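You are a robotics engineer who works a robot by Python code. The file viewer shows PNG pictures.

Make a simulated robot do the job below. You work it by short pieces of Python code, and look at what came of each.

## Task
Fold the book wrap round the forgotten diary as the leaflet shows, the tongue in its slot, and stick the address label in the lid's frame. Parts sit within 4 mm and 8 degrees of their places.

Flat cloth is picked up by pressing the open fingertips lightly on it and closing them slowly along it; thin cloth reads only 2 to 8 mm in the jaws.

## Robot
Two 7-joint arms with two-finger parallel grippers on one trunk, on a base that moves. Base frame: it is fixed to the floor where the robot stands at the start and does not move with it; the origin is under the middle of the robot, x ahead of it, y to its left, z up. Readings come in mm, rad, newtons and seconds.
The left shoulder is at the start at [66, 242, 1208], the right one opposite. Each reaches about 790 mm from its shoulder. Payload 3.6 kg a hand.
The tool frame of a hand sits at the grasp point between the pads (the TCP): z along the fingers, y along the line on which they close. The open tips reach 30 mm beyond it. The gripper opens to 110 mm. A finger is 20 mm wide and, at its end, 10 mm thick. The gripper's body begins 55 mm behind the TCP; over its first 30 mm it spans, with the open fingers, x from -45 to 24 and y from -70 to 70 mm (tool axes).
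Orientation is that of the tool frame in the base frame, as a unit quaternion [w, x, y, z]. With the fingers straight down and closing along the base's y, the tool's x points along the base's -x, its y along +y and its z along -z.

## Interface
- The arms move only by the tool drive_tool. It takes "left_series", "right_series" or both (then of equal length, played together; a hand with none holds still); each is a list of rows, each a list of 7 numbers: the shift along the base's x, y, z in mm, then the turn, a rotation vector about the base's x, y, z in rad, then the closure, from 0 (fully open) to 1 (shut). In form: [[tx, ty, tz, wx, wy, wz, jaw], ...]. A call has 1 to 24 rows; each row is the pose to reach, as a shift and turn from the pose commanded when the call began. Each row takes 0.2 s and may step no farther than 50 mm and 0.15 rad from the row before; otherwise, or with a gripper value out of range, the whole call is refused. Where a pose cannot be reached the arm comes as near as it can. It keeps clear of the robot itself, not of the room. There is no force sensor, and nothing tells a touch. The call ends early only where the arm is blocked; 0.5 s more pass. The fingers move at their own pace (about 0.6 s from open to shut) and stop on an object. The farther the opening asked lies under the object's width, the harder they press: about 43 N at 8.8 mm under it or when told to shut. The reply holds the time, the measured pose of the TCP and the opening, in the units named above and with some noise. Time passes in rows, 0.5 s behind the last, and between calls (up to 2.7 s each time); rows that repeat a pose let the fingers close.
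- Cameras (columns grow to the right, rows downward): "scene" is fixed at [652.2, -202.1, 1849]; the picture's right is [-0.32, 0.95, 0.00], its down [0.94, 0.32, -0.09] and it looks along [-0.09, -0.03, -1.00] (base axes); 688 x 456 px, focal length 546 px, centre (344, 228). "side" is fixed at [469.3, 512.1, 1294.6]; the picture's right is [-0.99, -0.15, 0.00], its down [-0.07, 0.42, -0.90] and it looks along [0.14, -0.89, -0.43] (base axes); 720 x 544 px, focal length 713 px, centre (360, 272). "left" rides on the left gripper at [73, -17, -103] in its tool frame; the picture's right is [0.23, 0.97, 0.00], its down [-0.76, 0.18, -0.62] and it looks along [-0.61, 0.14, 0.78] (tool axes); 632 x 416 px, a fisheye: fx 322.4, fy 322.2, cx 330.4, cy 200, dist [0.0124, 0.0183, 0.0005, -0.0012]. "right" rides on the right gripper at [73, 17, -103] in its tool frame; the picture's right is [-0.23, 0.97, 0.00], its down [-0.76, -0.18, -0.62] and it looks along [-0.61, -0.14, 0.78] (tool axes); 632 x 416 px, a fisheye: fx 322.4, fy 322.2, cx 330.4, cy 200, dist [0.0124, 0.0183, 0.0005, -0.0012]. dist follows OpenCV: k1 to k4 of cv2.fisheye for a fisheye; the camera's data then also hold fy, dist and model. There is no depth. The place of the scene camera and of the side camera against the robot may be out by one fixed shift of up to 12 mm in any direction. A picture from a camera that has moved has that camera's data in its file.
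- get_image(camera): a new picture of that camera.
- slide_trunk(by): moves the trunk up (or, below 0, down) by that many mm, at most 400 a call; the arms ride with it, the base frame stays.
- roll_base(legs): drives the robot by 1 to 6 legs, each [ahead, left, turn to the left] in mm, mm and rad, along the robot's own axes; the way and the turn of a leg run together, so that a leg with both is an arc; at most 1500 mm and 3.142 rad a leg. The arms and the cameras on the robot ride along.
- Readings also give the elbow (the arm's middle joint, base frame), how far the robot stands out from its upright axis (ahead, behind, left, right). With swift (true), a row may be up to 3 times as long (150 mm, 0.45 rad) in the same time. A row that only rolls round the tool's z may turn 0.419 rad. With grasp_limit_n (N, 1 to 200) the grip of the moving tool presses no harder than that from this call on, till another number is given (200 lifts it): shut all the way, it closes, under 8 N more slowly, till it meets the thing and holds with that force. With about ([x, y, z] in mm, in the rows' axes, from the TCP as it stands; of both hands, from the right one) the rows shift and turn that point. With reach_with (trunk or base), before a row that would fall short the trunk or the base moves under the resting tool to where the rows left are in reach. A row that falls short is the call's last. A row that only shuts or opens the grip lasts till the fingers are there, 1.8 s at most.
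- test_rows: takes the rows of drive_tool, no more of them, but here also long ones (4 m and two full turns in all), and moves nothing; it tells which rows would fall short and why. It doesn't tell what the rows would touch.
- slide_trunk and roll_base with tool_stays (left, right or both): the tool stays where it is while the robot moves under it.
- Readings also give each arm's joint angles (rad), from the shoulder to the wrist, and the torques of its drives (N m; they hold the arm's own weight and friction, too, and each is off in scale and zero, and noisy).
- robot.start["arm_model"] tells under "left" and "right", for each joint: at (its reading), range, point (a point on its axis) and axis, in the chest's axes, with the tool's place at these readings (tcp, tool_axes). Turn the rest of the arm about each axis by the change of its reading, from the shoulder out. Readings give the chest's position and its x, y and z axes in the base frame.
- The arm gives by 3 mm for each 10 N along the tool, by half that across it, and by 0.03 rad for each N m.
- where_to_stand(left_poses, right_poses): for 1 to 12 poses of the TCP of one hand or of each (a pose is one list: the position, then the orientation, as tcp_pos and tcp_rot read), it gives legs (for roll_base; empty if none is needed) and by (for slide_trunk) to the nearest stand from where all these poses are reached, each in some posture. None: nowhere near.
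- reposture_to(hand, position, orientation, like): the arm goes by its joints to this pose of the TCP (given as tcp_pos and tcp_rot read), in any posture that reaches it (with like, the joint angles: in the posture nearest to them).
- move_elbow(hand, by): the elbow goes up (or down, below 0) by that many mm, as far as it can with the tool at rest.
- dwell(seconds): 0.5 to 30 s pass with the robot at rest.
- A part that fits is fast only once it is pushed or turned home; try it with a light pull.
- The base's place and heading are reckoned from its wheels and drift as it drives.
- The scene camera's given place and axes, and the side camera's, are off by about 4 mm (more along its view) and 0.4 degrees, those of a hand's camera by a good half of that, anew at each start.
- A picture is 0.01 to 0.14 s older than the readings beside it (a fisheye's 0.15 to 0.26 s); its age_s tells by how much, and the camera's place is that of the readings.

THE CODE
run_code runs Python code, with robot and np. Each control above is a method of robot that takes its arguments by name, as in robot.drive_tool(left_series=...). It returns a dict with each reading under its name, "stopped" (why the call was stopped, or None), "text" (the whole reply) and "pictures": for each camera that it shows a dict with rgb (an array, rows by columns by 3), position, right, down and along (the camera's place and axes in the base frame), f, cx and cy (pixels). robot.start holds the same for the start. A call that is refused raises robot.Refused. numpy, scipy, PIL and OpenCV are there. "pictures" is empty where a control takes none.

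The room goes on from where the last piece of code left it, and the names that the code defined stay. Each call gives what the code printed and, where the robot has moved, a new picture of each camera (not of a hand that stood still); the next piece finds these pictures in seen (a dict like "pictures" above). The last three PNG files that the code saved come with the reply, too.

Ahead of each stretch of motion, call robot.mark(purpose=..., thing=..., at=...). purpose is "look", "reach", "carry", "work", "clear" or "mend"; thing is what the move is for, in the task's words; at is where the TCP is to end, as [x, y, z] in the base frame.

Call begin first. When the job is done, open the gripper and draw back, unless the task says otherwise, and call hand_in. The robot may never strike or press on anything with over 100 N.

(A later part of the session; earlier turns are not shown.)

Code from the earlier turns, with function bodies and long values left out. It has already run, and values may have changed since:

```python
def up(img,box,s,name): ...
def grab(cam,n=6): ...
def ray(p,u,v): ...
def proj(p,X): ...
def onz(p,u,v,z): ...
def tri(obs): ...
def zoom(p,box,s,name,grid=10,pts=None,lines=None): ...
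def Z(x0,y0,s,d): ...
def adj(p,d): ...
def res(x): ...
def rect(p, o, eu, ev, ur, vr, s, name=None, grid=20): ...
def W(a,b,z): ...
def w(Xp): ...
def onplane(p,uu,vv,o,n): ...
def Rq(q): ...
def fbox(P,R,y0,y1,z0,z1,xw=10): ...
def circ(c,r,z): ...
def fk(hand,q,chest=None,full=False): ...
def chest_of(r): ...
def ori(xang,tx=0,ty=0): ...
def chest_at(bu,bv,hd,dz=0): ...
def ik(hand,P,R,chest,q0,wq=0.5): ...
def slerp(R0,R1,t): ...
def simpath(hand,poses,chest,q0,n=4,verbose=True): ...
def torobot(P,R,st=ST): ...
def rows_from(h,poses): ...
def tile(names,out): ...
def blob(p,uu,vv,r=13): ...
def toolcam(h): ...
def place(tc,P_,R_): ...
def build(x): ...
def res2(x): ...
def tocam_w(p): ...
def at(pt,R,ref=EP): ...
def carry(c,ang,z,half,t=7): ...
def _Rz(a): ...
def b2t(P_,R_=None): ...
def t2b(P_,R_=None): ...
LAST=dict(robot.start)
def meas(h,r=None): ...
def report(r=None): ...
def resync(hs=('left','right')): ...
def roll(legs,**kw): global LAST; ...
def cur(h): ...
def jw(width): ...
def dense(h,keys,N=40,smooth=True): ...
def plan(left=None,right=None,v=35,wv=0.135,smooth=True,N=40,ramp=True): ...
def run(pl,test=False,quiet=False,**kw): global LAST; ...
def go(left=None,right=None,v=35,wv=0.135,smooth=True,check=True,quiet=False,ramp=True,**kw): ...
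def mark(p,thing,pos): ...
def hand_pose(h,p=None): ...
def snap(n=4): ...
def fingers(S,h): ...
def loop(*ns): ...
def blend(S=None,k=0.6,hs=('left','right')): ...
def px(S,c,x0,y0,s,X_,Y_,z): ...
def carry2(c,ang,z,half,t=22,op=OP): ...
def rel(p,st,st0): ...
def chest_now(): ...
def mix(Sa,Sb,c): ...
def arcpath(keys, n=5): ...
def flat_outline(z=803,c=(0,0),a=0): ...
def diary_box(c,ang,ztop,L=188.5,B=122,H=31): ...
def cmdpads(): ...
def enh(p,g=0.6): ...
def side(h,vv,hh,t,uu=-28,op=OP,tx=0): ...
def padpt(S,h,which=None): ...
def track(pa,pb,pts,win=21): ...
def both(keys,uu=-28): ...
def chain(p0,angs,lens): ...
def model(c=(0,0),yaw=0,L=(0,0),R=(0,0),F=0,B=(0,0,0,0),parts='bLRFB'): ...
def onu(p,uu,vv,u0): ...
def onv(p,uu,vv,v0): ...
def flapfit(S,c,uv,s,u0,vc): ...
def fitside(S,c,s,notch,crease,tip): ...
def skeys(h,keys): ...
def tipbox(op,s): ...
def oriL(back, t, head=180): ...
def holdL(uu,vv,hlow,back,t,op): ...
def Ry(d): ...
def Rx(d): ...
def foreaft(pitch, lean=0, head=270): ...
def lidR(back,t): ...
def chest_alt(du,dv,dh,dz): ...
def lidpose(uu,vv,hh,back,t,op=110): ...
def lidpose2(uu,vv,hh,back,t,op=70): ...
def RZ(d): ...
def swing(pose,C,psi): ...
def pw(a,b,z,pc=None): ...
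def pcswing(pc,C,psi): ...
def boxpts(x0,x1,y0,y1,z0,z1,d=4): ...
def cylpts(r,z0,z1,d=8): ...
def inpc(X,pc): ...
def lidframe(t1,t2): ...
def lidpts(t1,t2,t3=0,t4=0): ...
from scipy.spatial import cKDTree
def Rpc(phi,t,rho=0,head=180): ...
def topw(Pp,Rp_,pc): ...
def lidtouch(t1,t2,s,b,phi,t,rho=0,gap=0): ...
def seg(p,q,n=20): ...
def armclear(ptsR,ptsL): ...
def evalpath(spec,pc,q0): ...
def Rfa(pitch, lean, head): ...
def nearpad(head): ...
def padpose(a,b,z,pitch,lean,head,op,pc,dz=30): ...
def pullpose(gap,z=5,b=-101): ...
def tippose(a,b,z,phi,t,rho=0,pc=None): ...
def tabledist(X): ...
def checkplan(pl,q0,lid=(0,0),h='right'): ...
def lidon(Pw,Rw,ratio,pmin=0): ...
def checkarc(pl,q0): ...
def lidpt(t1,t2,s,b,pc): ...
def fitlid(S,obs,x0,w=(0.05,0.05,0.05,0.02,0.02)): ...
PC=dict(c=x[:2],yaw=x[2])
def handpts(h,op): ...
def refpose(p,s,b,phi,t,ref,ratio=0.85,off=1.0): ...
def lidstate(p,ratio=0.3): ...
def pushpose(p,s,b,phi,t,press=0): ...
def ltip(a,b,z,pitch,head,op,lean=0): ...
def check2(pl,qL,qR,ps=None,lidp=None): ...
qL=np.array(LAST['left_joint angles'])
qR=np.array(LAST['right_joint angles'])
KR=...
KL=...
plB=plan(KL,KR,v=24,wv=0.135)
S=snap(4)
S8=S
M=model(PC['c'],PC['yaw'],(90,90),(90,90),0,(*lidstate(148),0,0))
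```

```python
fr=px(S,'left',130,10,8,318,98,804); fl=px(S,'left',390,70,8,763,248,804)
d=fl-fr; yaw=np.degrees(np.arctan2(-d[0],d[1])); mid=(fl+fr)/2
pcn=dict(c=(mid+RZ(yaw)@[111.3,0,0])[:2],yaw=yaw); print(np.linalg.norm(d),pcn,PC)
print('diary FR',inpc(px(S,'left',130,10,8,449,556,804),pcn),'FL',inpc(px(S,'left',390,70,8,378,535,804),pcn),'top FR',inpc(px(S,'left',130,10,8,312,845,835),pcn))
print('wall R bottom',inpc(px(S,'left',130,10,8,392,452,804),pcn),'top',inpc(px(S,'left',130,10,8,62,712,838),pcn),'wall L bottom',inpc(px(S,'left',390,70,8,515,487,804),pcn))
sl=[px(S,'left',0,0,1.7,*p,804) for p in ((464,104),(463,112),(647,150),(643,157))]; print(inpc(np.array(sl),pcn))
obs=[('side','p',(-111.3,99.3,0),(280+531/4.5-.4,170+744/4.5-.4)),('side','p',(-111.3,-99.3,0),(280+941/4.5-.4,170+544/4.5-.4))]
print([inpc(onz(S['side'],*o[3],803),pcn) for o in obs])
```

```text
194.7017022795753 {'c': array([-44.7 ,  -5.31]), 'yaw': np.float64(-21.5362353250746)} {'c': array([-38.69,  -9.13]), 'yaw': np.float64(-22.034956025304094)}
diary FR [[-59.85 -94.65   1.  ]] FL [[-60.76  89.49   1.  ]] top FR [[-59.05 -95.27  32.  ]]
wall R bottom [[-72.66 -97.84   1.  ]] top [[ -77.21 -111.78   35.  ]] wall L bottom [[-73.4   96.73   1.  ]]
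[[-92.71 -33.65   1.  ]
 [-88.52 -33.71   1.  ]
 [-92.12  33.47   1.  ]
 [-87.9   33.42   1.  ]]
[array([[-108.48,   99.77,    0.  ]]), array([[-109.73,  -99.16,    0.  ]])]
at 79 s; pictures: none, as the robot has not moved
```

```python
PC=dict(c=np.array([-42.4,-6.4]),yaw=-21.8)
KR=[pushpose(168,73,-60,-2,20),pushpose(180.5,70,-60,-2,18,2),pushpose(180.5,70,-60,-2,18,6)]
KL=[ltip(-156,32,56,21,208,68),ltip(-142,64,38,9,252,36),ltip(-108,74,10,3,270,25)]
mark('reach','front wall of the book wrap (right hand holds the lid shut)',KL[-1][0])
go(left=KL,right=KR,v=24,wv=0.135)
S=snap(4); S9=S
M=model(PC['c'],PC['yaw'],(90,90),(90,90),0,(90,90,0,0))
zoom(enh(S['side'],0.7),(280,170,520,350),4.5,'c.png',lines=M)
zoom(enh(S['left'],0.7),(0,0,632,300),1.7,'a.png',grid=20,lines=M+fingers(S,'left'))
zoom(enh(S['right'],0.7),(0,0,632,300),1.7,'b.png',grid=20,lines=M)
```

```text
test 13 rows: every row is in reach
NOTE ["left joints allow a turn about the tool's z of: [2.793, -3.84]", "right joints allow a turn about the tool's z of: [1.571, -4.363]"]
t 82.8 stopped None base [226.6, -127.8, -0.499] chest [266.6, -143.9, 1210.8] out [515.0, 303.0, 301.0, 535.0]
left tcp [-120.31  103.35  844.1 ] meas-cmd [-3.65  0.36  1.14] rot(mrad) [ 5.59 -4.52  3.58] w 30.5 elbow [ -75.  384. 1101.]
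    q [1.368, 0.03, -1.785, 1.606, -2.461, 1.642, -0.576] tau [12.89, -3.33, 7.18, 2.49, -0.06, -0.07, -0.03]
right tcp [-65.77 -71.77 877.5 ] meas-cmd [-1.52  0.5   8.73] rot(mrad) [7.28 3.48 2.68] w 0.1 elbow [-339. -258. 1056.]
    q [0.885, 0.838, -0.953, 1.768, 1.796, -1.67, 1.419] tau [9.62, 4.84, 4.16, -0.55, -2.45, -0.45, -0.03]
at 83 s; pictures: scene, right, left, side, c.png, a.png, b.png
```

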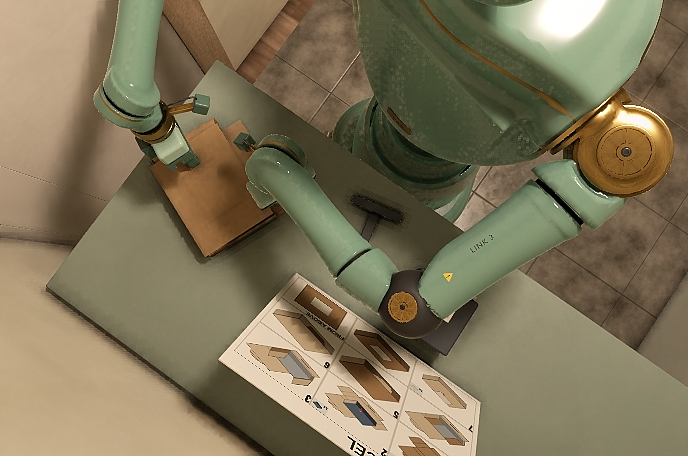

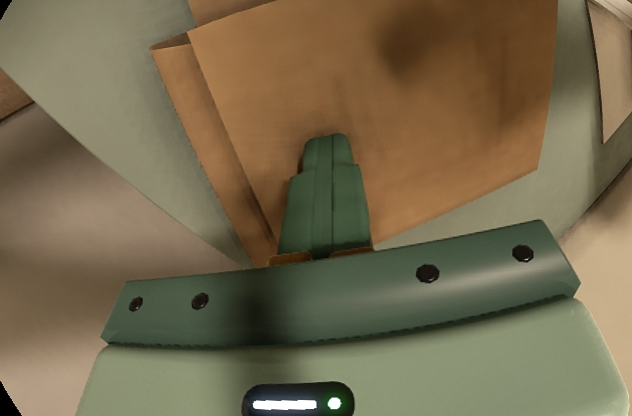

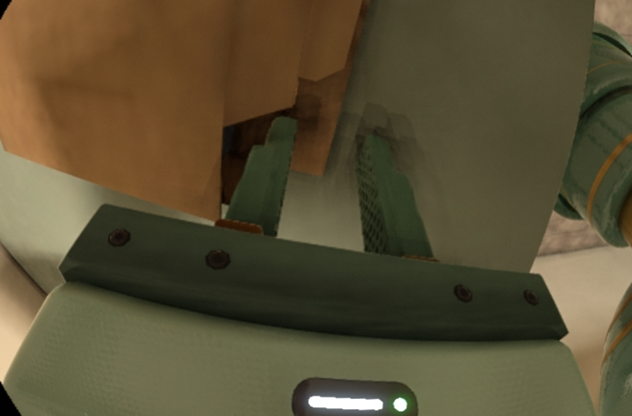

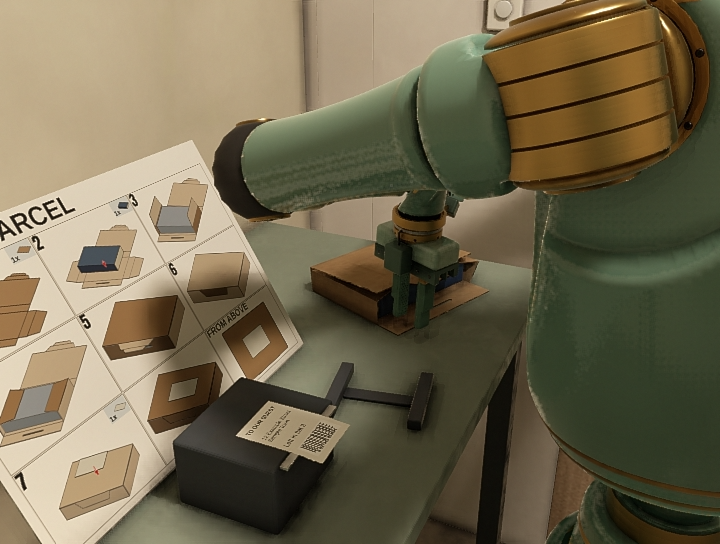

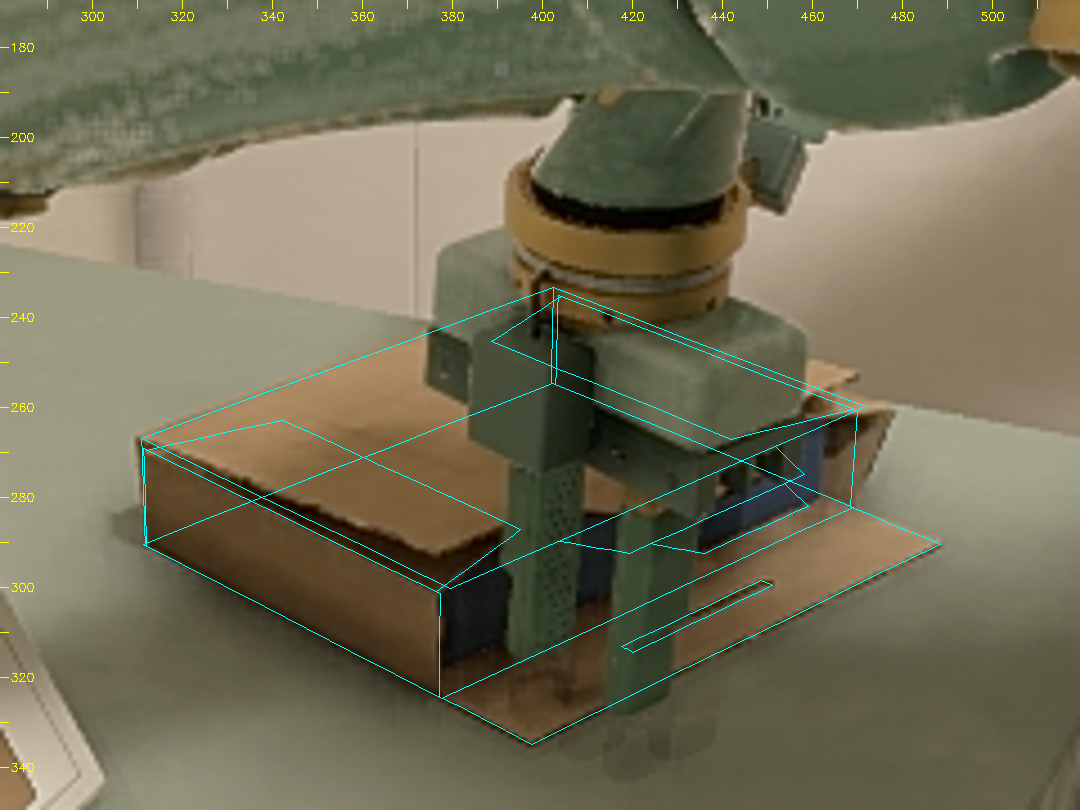

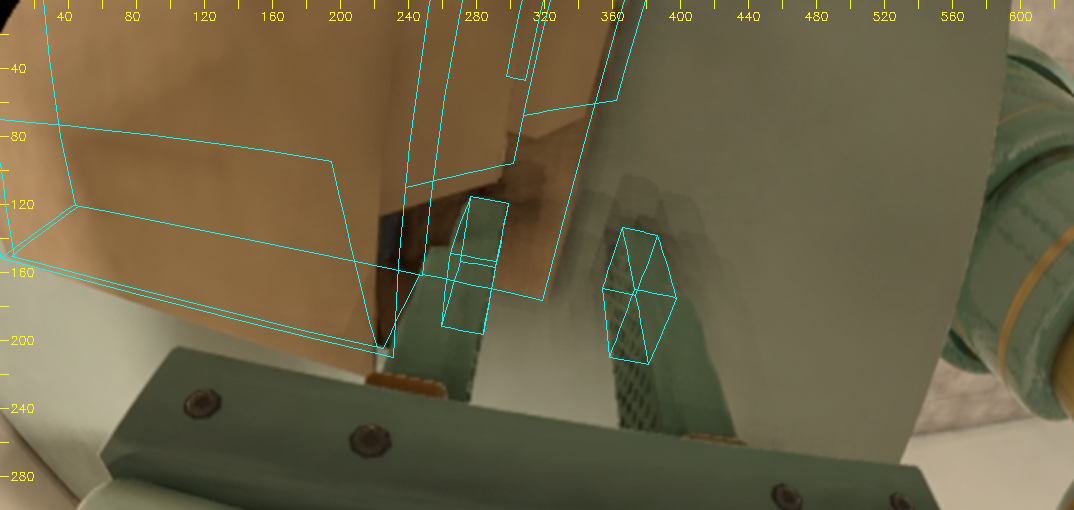

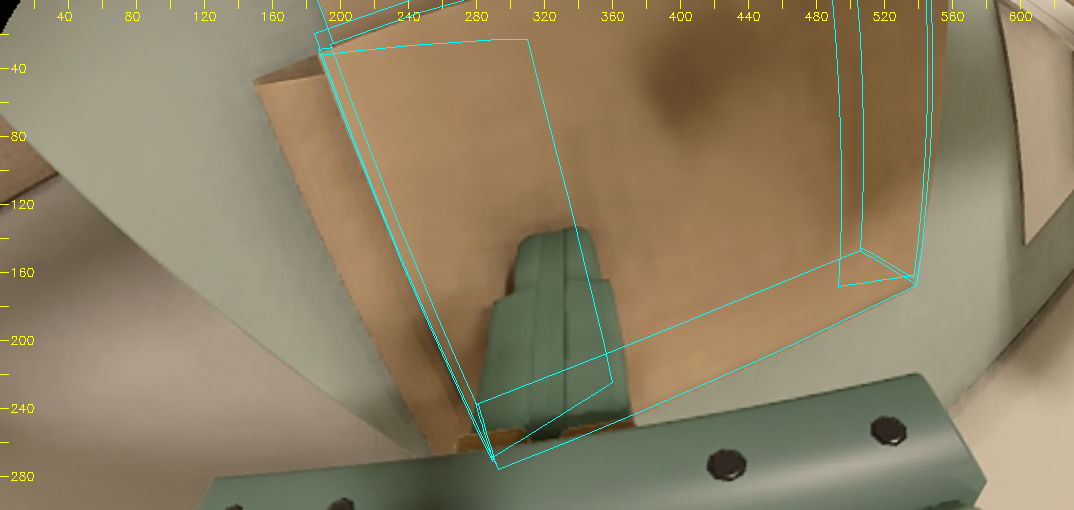

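```python
S=snap(12); S9=S
zoom(enh(S['side'],0.55),(300,240,410,330),9,'a.png')
zoom(enh(S['side'],0.6),(420,230,500,310),10,'b.png')
zoom(enh(S['scene'],0.7),(130,100,290,270),6,'c.png',lines=M)
```

```text
at 83 s; pictures: a.png, b.png, c.png
```

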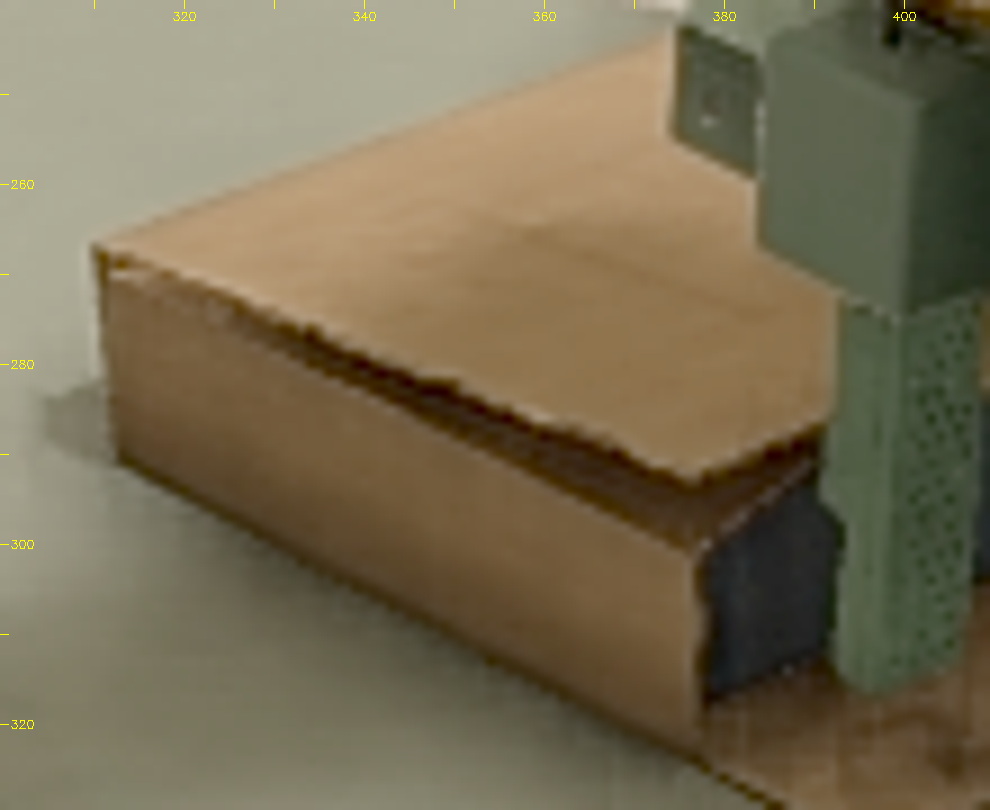

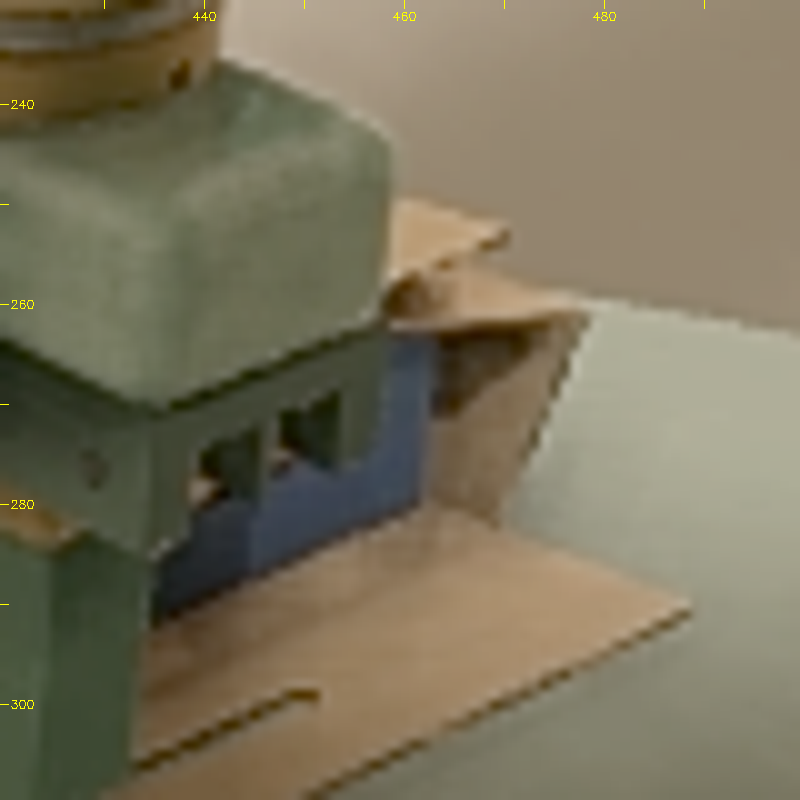

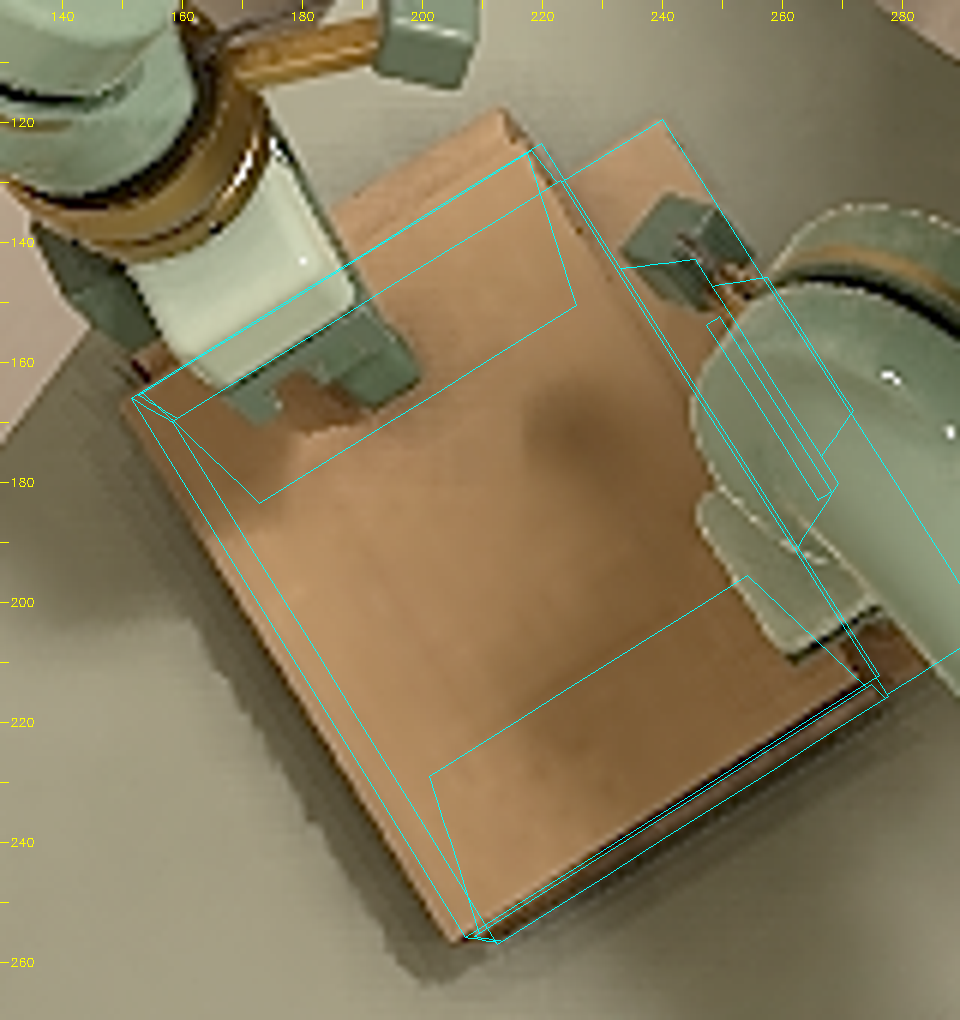

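```python
r=robot.get_image(camera='left'); print(r['text'][:1500]); print({k:v for k,v in r.items() if k not in('text','pictures')})
zoom(enh(S['left'],0.6),(210,40,450,260),4.5,'a.png',lines=fingers(S,'left'))
```

```text
taken
{'stopped': None, 'taken': ''}
at 83 s; pictures: a.png
```

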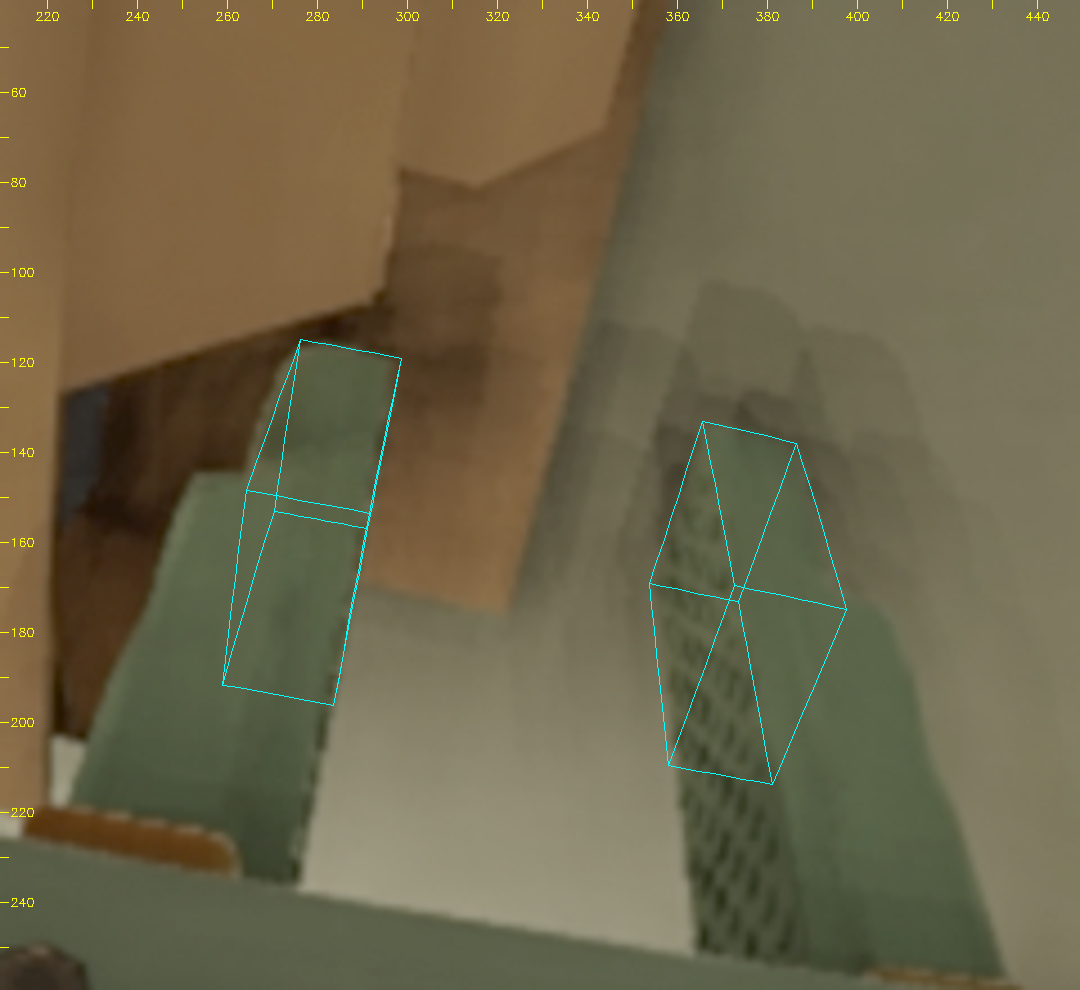

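```python
def lpad(a,z,pitch,op,b=74,lean=0,dz=30): return padpose(a,b,z,pitch,lean,270,op,PC,dz)
e=[inpc(px(S,'left',210,40,4.5,X_,Y_,804),PC)[0] for X_,Y_ in ((507,612),(560,420),(620,175))]; print('edge',e)
print('pad',inpc(padpt(S,'left',1),PC)); P_,R_=cur('left'); print('cmd pad',inpc(P_+R_@[0,12.5,30],PC))
K=[lpad(-117,3,4,25),lpad(-116.5,-4.5,4,25)]
mark('reach','front wall of the book wrap',K[-1][0])
go(left=K,v=6,wv=0.05)
S=snap(6); S10=S
zoom(enh(S['left'],0.6),(210,40,450,260),4.5,'a.png',lines=fingers(S,'left'))
print('pad',inpc(padpt(S,'left',1),PC))
```

```text
edge [array([-112.95,   97.7 ,    1.  ]), array([-113.05,   71.89,    1.  ]), array([-112.32,   43.82,    1.  ])]
pad [[-126.14   73.75   10.13]]
cmd pad [[-120.48   74.      9.35]]
test 3 rows: every row is in reach
NOTE ["left joints allow a turn about the tool's z of: [2.793, -3.84]"]
t 83.7 stopped None base [226.6, -127.8, -0.499] chest [266.7, -143.8, 1210.6] out [515.0, 303.0, 301.0, 535.0]
left tcp [-115.55  103.51  830.6 ] meas-cmd [-2.1  1.8  1.3] rot(mrad) [ 8.57 -2.3   3.71] w 24.0 elbow [ -81.  386. 1089.]
    q [1.335, 0.028, -1.785, 1.578, -2.505, 1.632, -0.586] tau [11.1, -2.25, 6.26, 2.6, 0.16, 0.01, -0.02]
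right tcp [-65.55 -71.81 877.2 ] meas-cmd [-1.3   0.46  8.43] rot(mrad) [7.19 1.51 2.38] w 0.1 elbow [-340. -256. 1055.]
    q [0.885, 0.838, -0.953, 1.768, 1.794, -1.669, 1.419] tau [9.9, 4.75, 4.17, -0.67, -2.29, -0.4, -0.06]
pad [[-118.44   74.51   -2.64]]
at 84 s; pictures: scene, left, side, a.png
```

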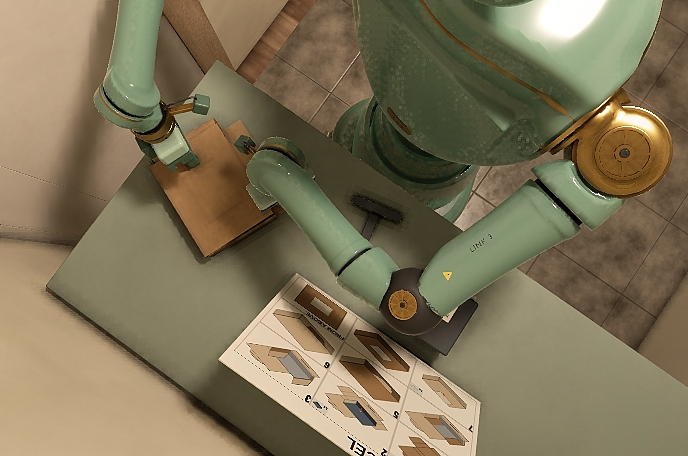

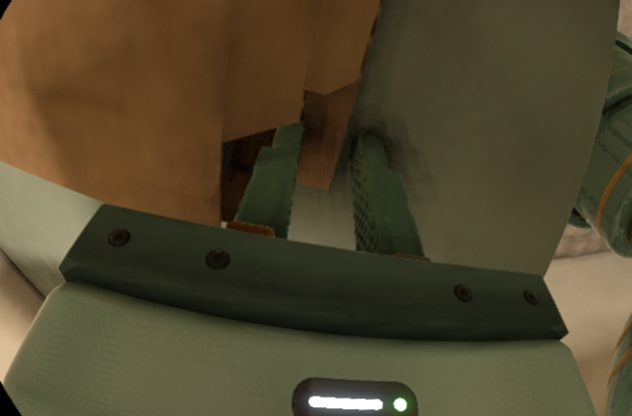

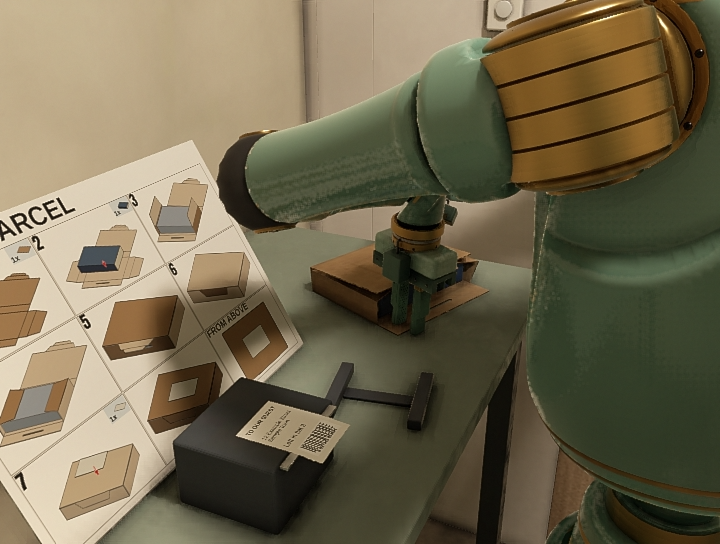

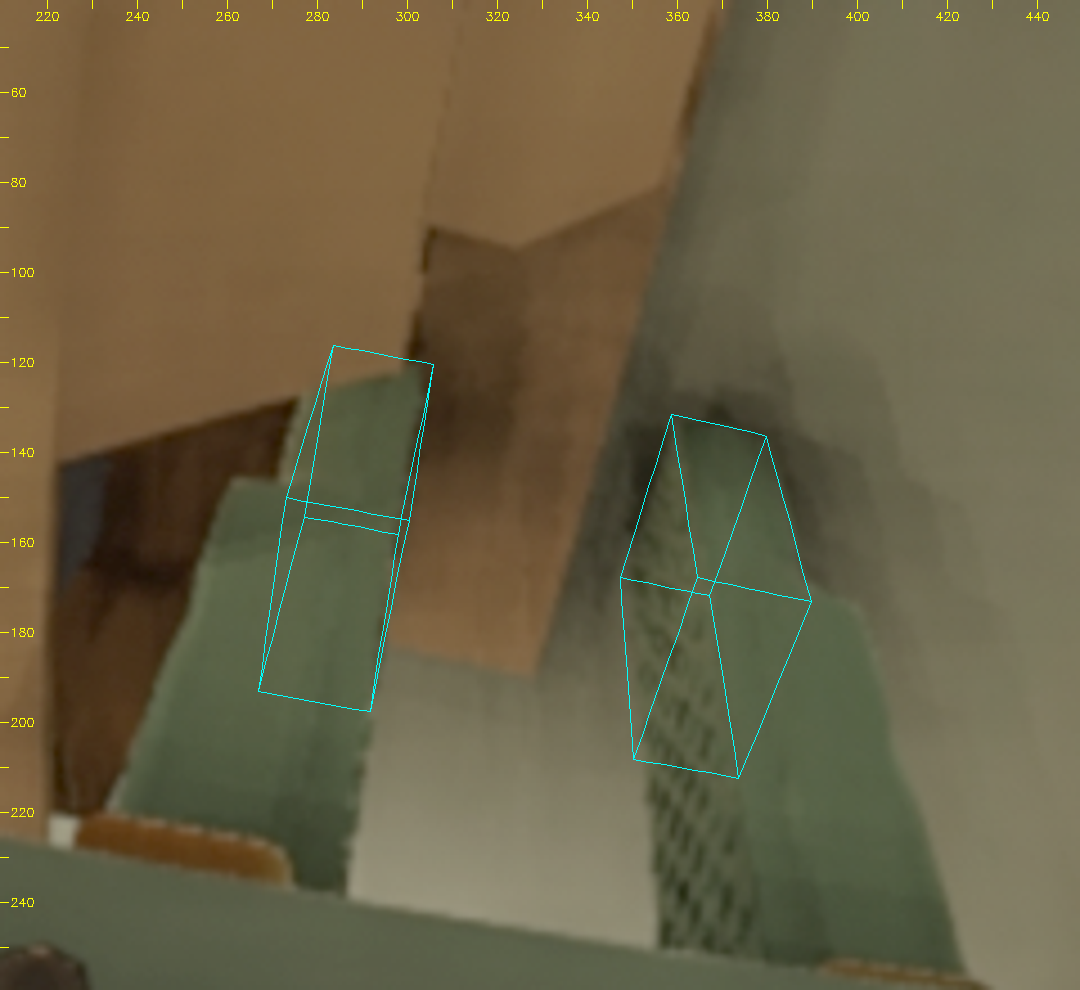

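```python
for z in (804,802,800.5,799):
    print(z,[inpc(px(S,'left',210,40,4.5,X_,Y_,z),PC)[0].round(1) for X_,Y_ in ((538,677),(603,420),(668,175))], inpc(px(S9,'left',210,40,4.5,507,612,z),PC)[0].round(1))
print(tri([(S['left'],210+538.5/4.5-.5,40+677.5/4.5-.5),(S9['left'],210+507.5/4.5-.5,40+612.5/4.5-.5),(S8['left'],390+763.5/8-.5,70+248.5/8-.5)]))
zoom(enh(S['side'],0.6),(370,280,450,350),12,'a.png',lines=fingers(S,'left'))
```

```text
804 [array([-112.7,   97.2,    1. ]), array([-111.8,   65.2,    1. ]), array([-111.2,   39.7,    1. ])] [-112.9   97.7    1. ]
802 [array([-112.9,   98.7,   -1. ]), array([-111.9,   66.2,   -1. ]), array([-111.4,   40.2,   -1. ])] [-113.1   99.1   -1. ]
800.5 [array([-113.1,   99.8,   -2.5]), array([-112.1,   66.9,   -2.5]), array([-111.5,   40.7,   -2.5])] [-113.2  100.1   -2.5]
799 [array([-113.2,  100.9,   -4. ]), array([-112.2,   67.6,   -4. ]), array([-111.6,   41.1,   -4. ])] [-113.3  101.1   -4. ]
(array([-110.75,  126.86,  802.59]), [array([0.1, 0.2]), array([-0.1, -0.5]), array([0.2, 0.2])])
at 84 s; pictures: a.png
```

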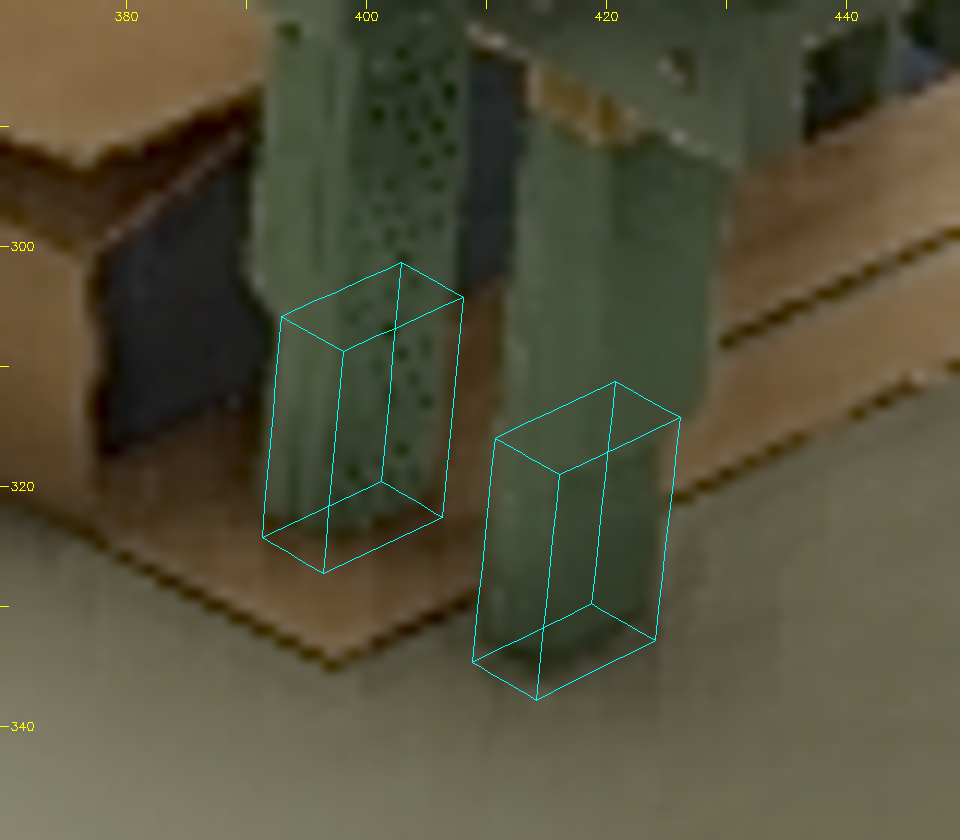

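```python
K=[lpad(-113.5,-8,4,25),lpad(-106.2,-8,4,25),lpad(-105.8,-4,4,25),lpad(-105.6,-0.5,4.5,25),lpad(-106,5,7,25)]
mark('work','front wall of the book wrap',K[-1][0])
go(left=K,v=[4,4,2.5,2.5,3],wv=0.04,smooth=False)
S=snap(6); S11=S
zoom(enh(S['left'],0.6),(210,40,450,260),4.5,'a.png',lines=fingers(S,'left'))
zoom(enh(S['side'],0.6),(350,240,500,350),7,'b.png',lines=M)
print('pad',inpc(padpt(S,'left',1),PC))
```

```text
test 10 rows: every row is in reach
NOTE ["left joints allow a turn about the tool's z of: [2.793, -3.84]"]
t 86.9 stopped None base [226.6, -127.8, -0.499] chest [267.3, -144.4, 1210.4] out [515.0, 303.0, 301.0, 535.0]
left tcp [-106.62   99.07  840.3 ] meas-cmd [-1.41  0.65  1.  ] rot(mrad) [ 8.67 -3.8   3.06] w 24.4 elbow [ -77.  384. 1098.]
    q [1.36, 0.033, -1.789, 1.6, -2.534, 1.625, -0.564] tau [12.62, -3.3, 7.47, 2.17, -0.03, -0.18, -0.09]
right tcp [-63.01 -70.53 874.7 ] meas-cmd [1.24 1.74 5.93] rot(mrad) [ 3.05 -2.24  1.62] w 0.1 elbow [-340. -256. 1055.]
    q [0.883, 0.836, -0.953, 1.77, 1.785, -1.665, 1.419] tau [9.86, 4.13, 4.29, 0.08, -1.08, -0.29, -0.01]
pad [[-107.75   74.89    5.22]]
at 87 s; pictures: scene, left, side, a.png, b.png
```

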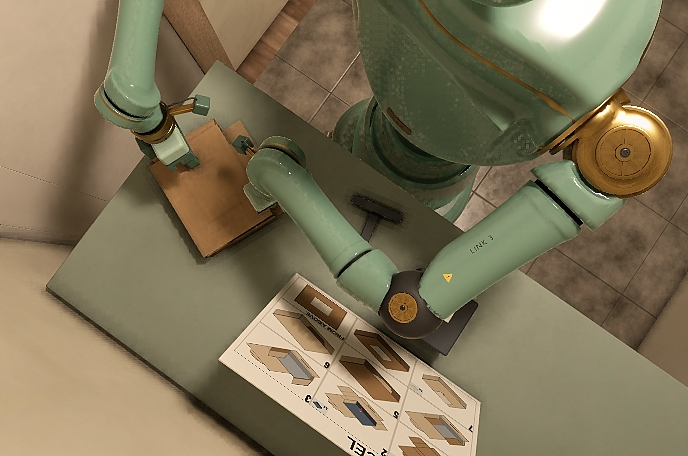

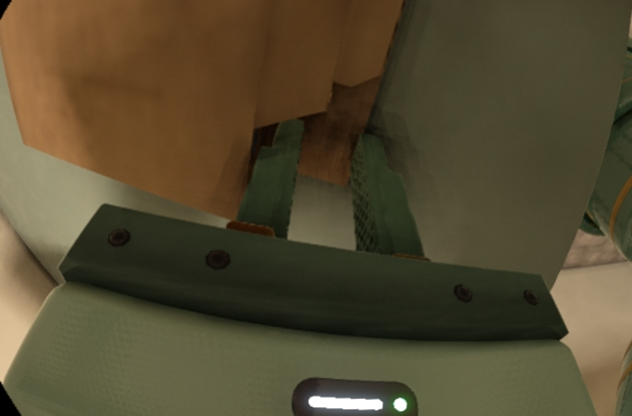

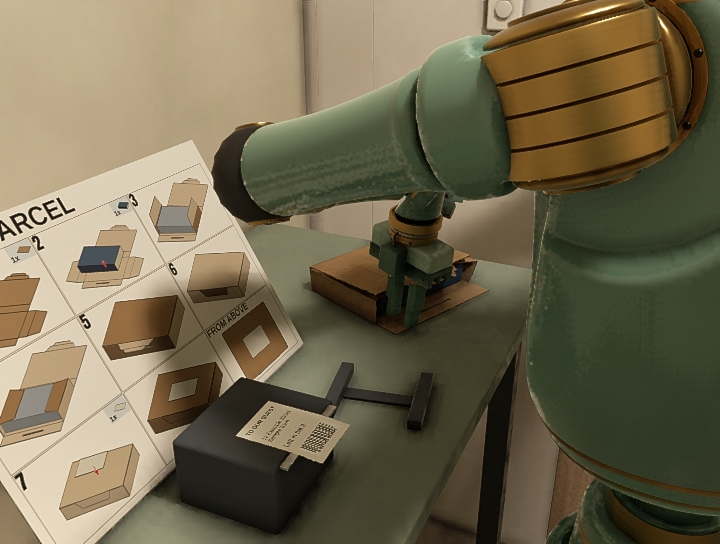

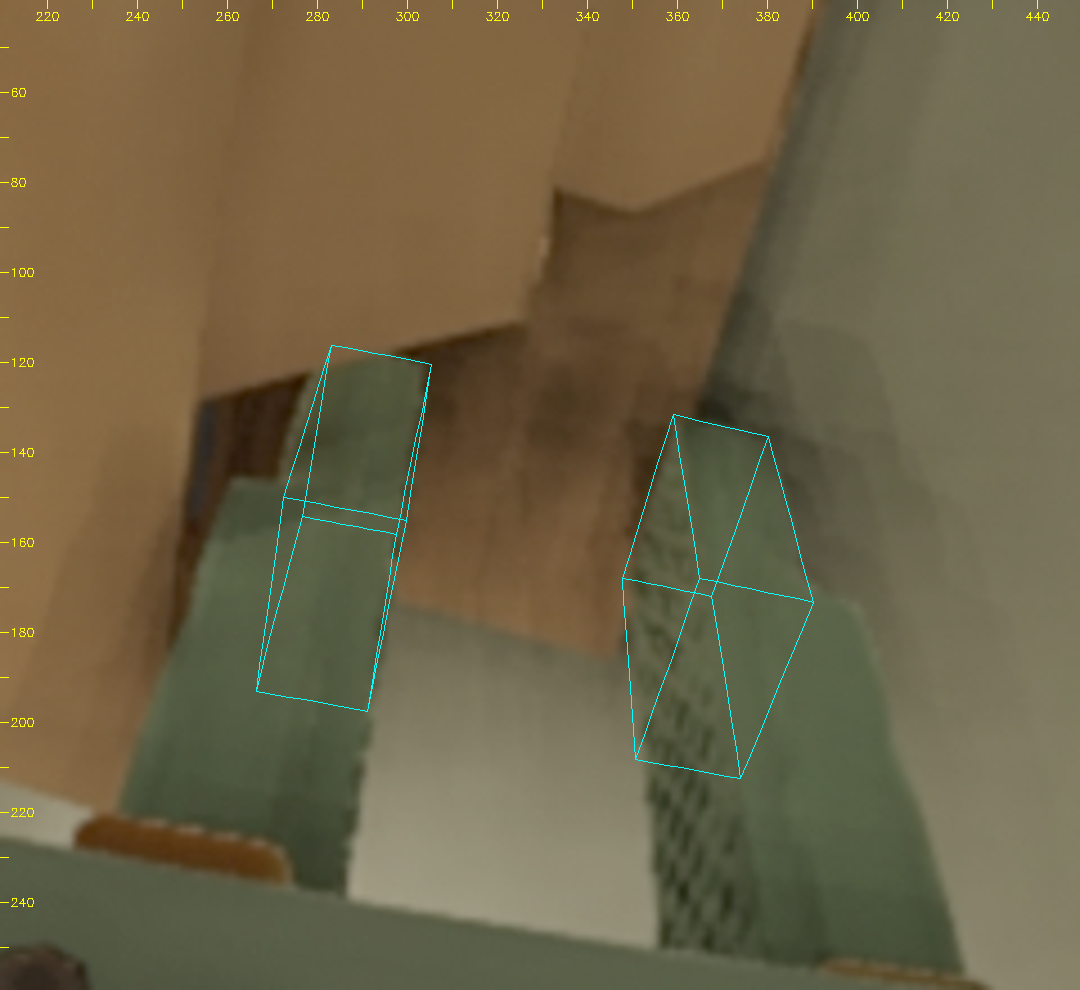

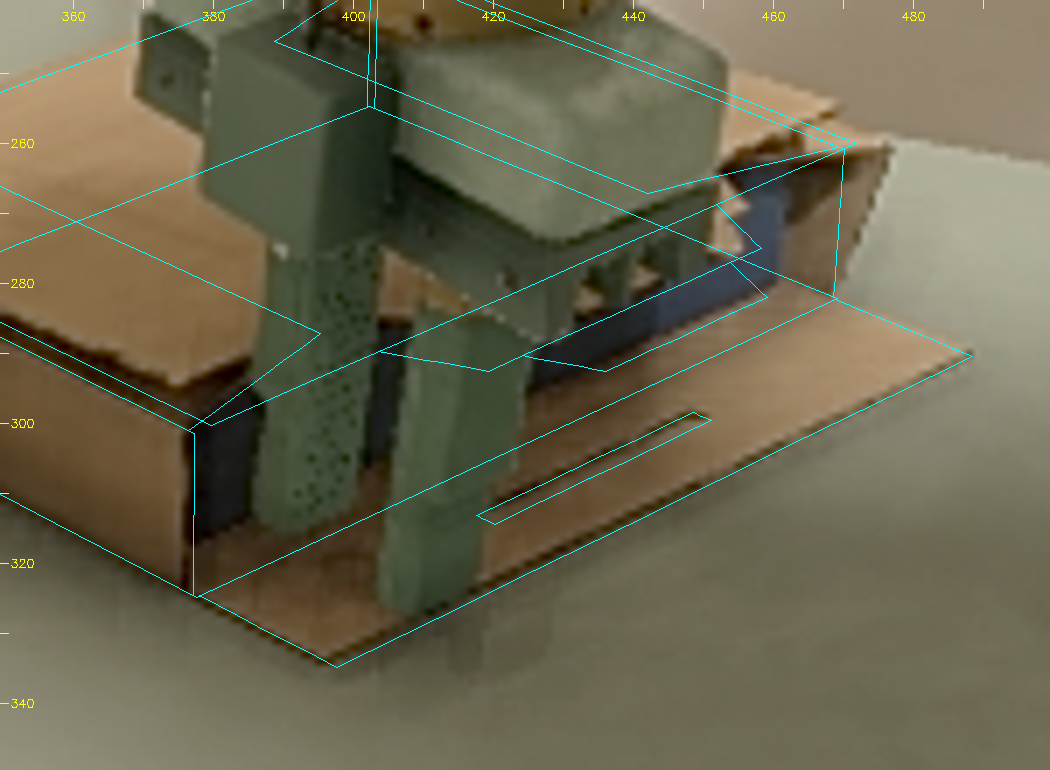

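```python
ch=chest_now(); qL=np.array(LAST['left_joint angles']); qR=np.array(LAST['right_joint angles'])
fl=px(S,'side',350,240,7,328,660,803); fr=px(S,'side',350,240,7,970,351,803); print(inpc(fl,PC),inpc(fr,PC))
fl0=px(S9,'side',300,240,9,0,0,803)
e=[inpc(px(S,'left',210,40,4.5,X_,Y_,802),PC)[0] for X_,Y_ in ((700,395),(770,165),(822,0))]; print('edge',e)
zoom(mix(S10,S11,'side'),(290,230,500,350),5,'a.png')
zoom(mix(S10,S11,'scene'),(130,100,290,270),6,'b.png')
```

```text
[[-108.35   98.52    0.  ]] [[-109.57 -100.99    0.  ]]
edge [array([-110.33,   64.76,   -1.  ]), array([-109.99,   39.12,   -1.  ]), array([-109.97,   22.19,   -1.  ])]
at 87 s; pictures: a.png, b.png
```

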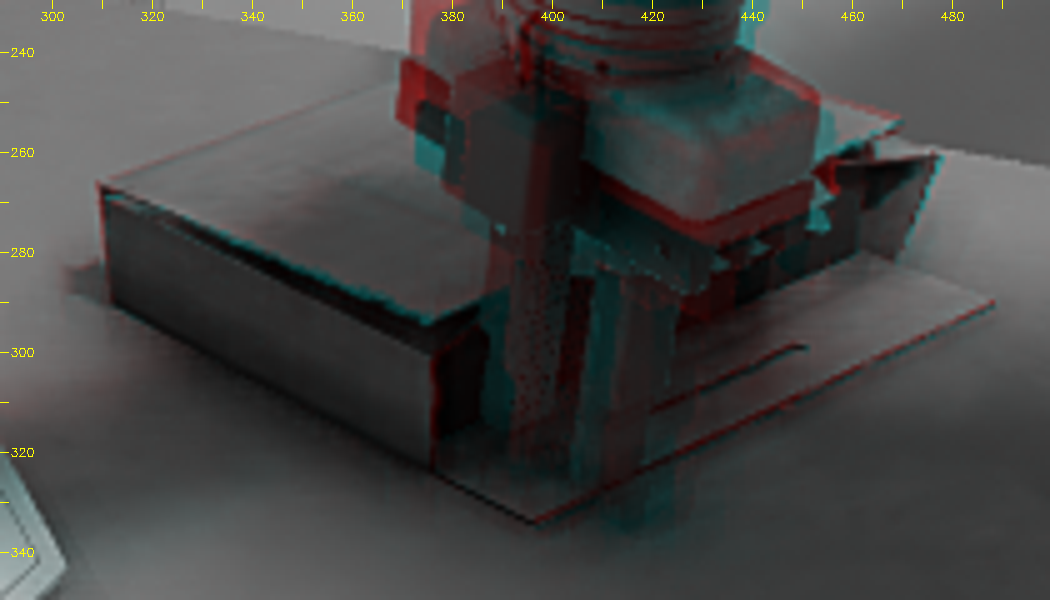

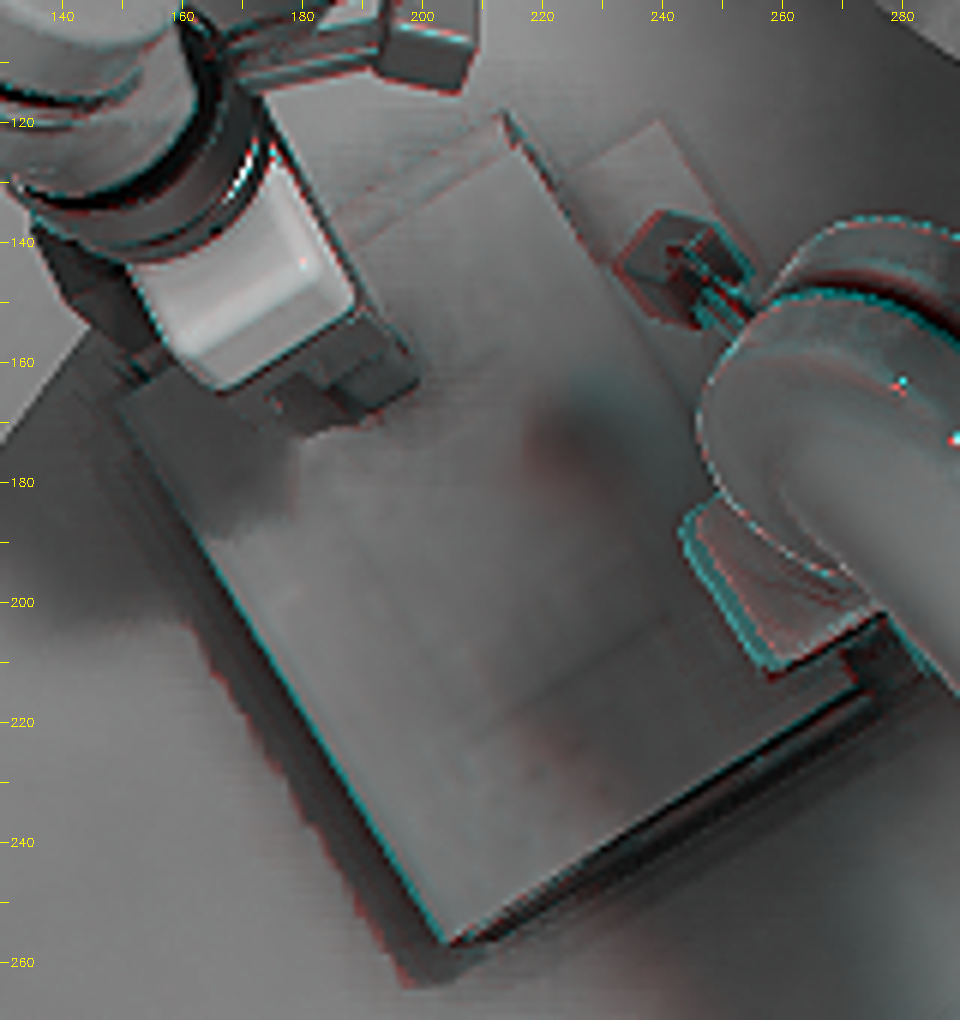

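```python
def lcorner(a,b,z,pitch,op,yaw=8,lean=0):
    R_=RZ(yaw)@Rfa(pitch,lean,270); return (*topw(np.array([a,b,z])-R_@[10,op/2,30],R_,PC),jw(op))
K=[lcorner(-117,88,9,5,25,4),lcorner(-118,101,8,2,60,8),lcorner(-117,98,4,0.5,110,8),lcorner(-114.5,90.5,-1,0.3,110,8)]
pl=plan(K,None,v=18,wv=0.1)
Xr=cur('right')[0]+np.vstack(handpts('right',0))@cur('right')[1].T; TR=cKDTree(Xr)
box=boxpts(-72,78,-99.3,101.5,0,50,2); TB=cKDTree(box); q=qL
for P_,R_,j in pl['left']:
    F,B=handpts('left',110*(1-j)); q,e=ik('left',P_,R_,ch,q)
    print('op %.0f'%(110*(1-j)),'f-box %.1f'%TB.query(inpc(P_+F@R_.T,PC))[0].min(),'R %.0f'%TR.query(P_+B@R_.T)[0].min(),e.round(1),q.round(2))
run(pl,test=True)
```

```text
op 25 f-box 2.2 R 53 0.0 [ 1.36  0.05 -1.78  1.62 -2.53  1.62 -0.55]
op 25 f-box 7.7 R 63 0.0 [ 1.36  0.1  -1.78  1.66 -2.53  1.64 -0.53]
op 43 f-box 0.8 R 60 0.0 [ 1.35  0.13 -1.76  1.65 -2.49  1.65 -0.53]
op 62 f-box 8.1 R 55 0.0 [ 1.35  0.14 -1.74  1.6  -2.45  1.64 -0.57]
op 85 f-box 11.8 R 51 0.0 [ 1.35  0.13 -1.73  1.53 -2.42  1.63 -0.62]
op 110 f-box 10.2 R 46 0.0 [ 1.35  0.1  -1.72  1.45 -2.4   1.62 -0.67]
op 110 f-box 4.3 R 40 0.0 [ 1.34  0.07 -1.72  1.41 -2.39  1.62 -0.68]
test 7 rows: every row is in reach
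at 87 s; pictures: scene, side
```

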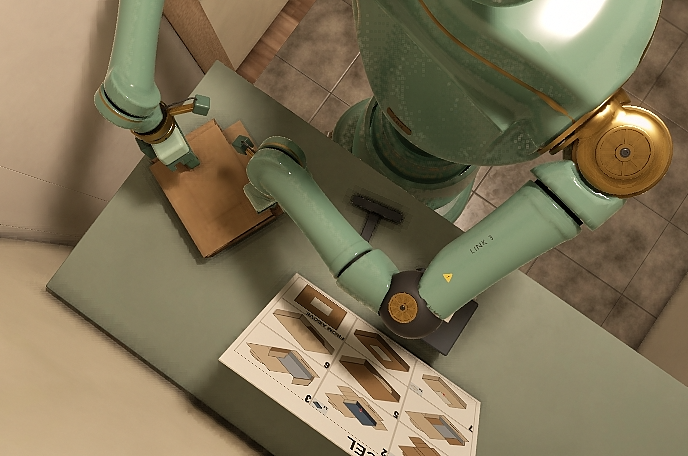

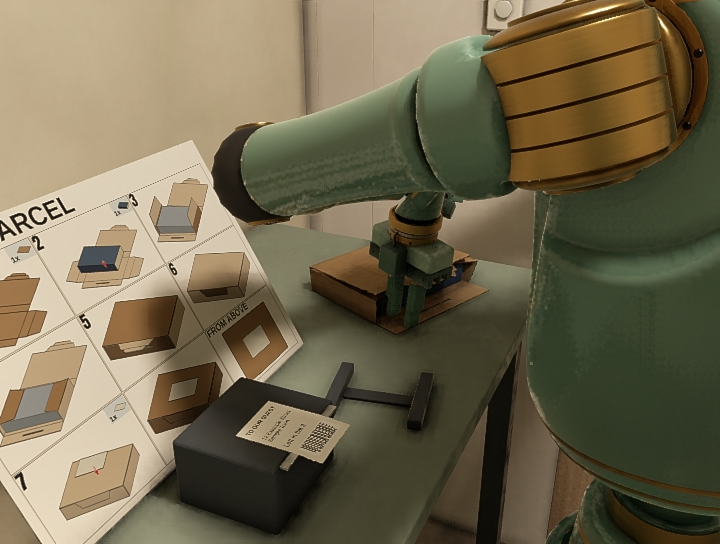

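```python
K=[lcorner(-117,98,9,5,25,5),lcorner(-118,104,8,2,60,8),lcorner(-117,99,4,1,110,8),lcorner(-114.5,90.5,-1,0.7,110,8)]
mark('mend','front wall of the book wrap: new approach, hand plumb',K[-1][0])
go(left=K,v=18,wv=0.1)
S=snap(6); S12=S
zoom(enh(S['left'],0.6),(150,40,530,260),2.8,'a.png',lines=fingers(S,'left')+M)
zoom(enh(S['side'],0.6),(320,240,500,360),6,'b.png',lines=fingers(S,'left'))
P_,R_=S['left']['hp']; print('corner',inpc(P_+R_@[10,S['left']['wd']/2,30],PC),'far',inpc(P_+R_@[10,-S['left']['wd']/2,30],PC))
```

```text
test 7 rows: every row is in reach
NOTE ["left joints allow a turn about the tool's z of: [2.443, -3.84]"]
t 88.8 stopped None base [226.6, -127.8, -0.499] chest [267.8, -144.6, 1210.4] out [516.0, 303.0, 305.0, 535.0]
left tcp [-61.48 117.08 833.3 ] meas-cmd [-1.81  0.25  0.63] rot(mrad) [ 4.62 -0.83  1.64] w 110.1 elbow [ -77.  398. 1098.]
    q [1.353, 0.077, -1.735, 1.436, -2.389, 1.613, -0.656] tau [14.72, -2.34, 7.0, 2.6, -0.02, -0.01, -0.01]
right tcp [-63.53 -69.85 873.5 ] meas-cmd [0.73 2.42 4.73] rot(mrad) [ 6.9  -4.41  1.46] w 0.1 elbow [-340. -257. 1052.]
    q [0.88, 0.834, -0.951, 1.768, 1.78, -1.662, 1.417] tau [9.13, 4.93, 3.72, 0.62, -0.56, -0.61, -0.02]
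corner [[-116.93   90.77   -0.55]] far [[ -7.93 106.3    0.76]]
at 89 s; pictures: scene, left, side, a.png, b.png
```

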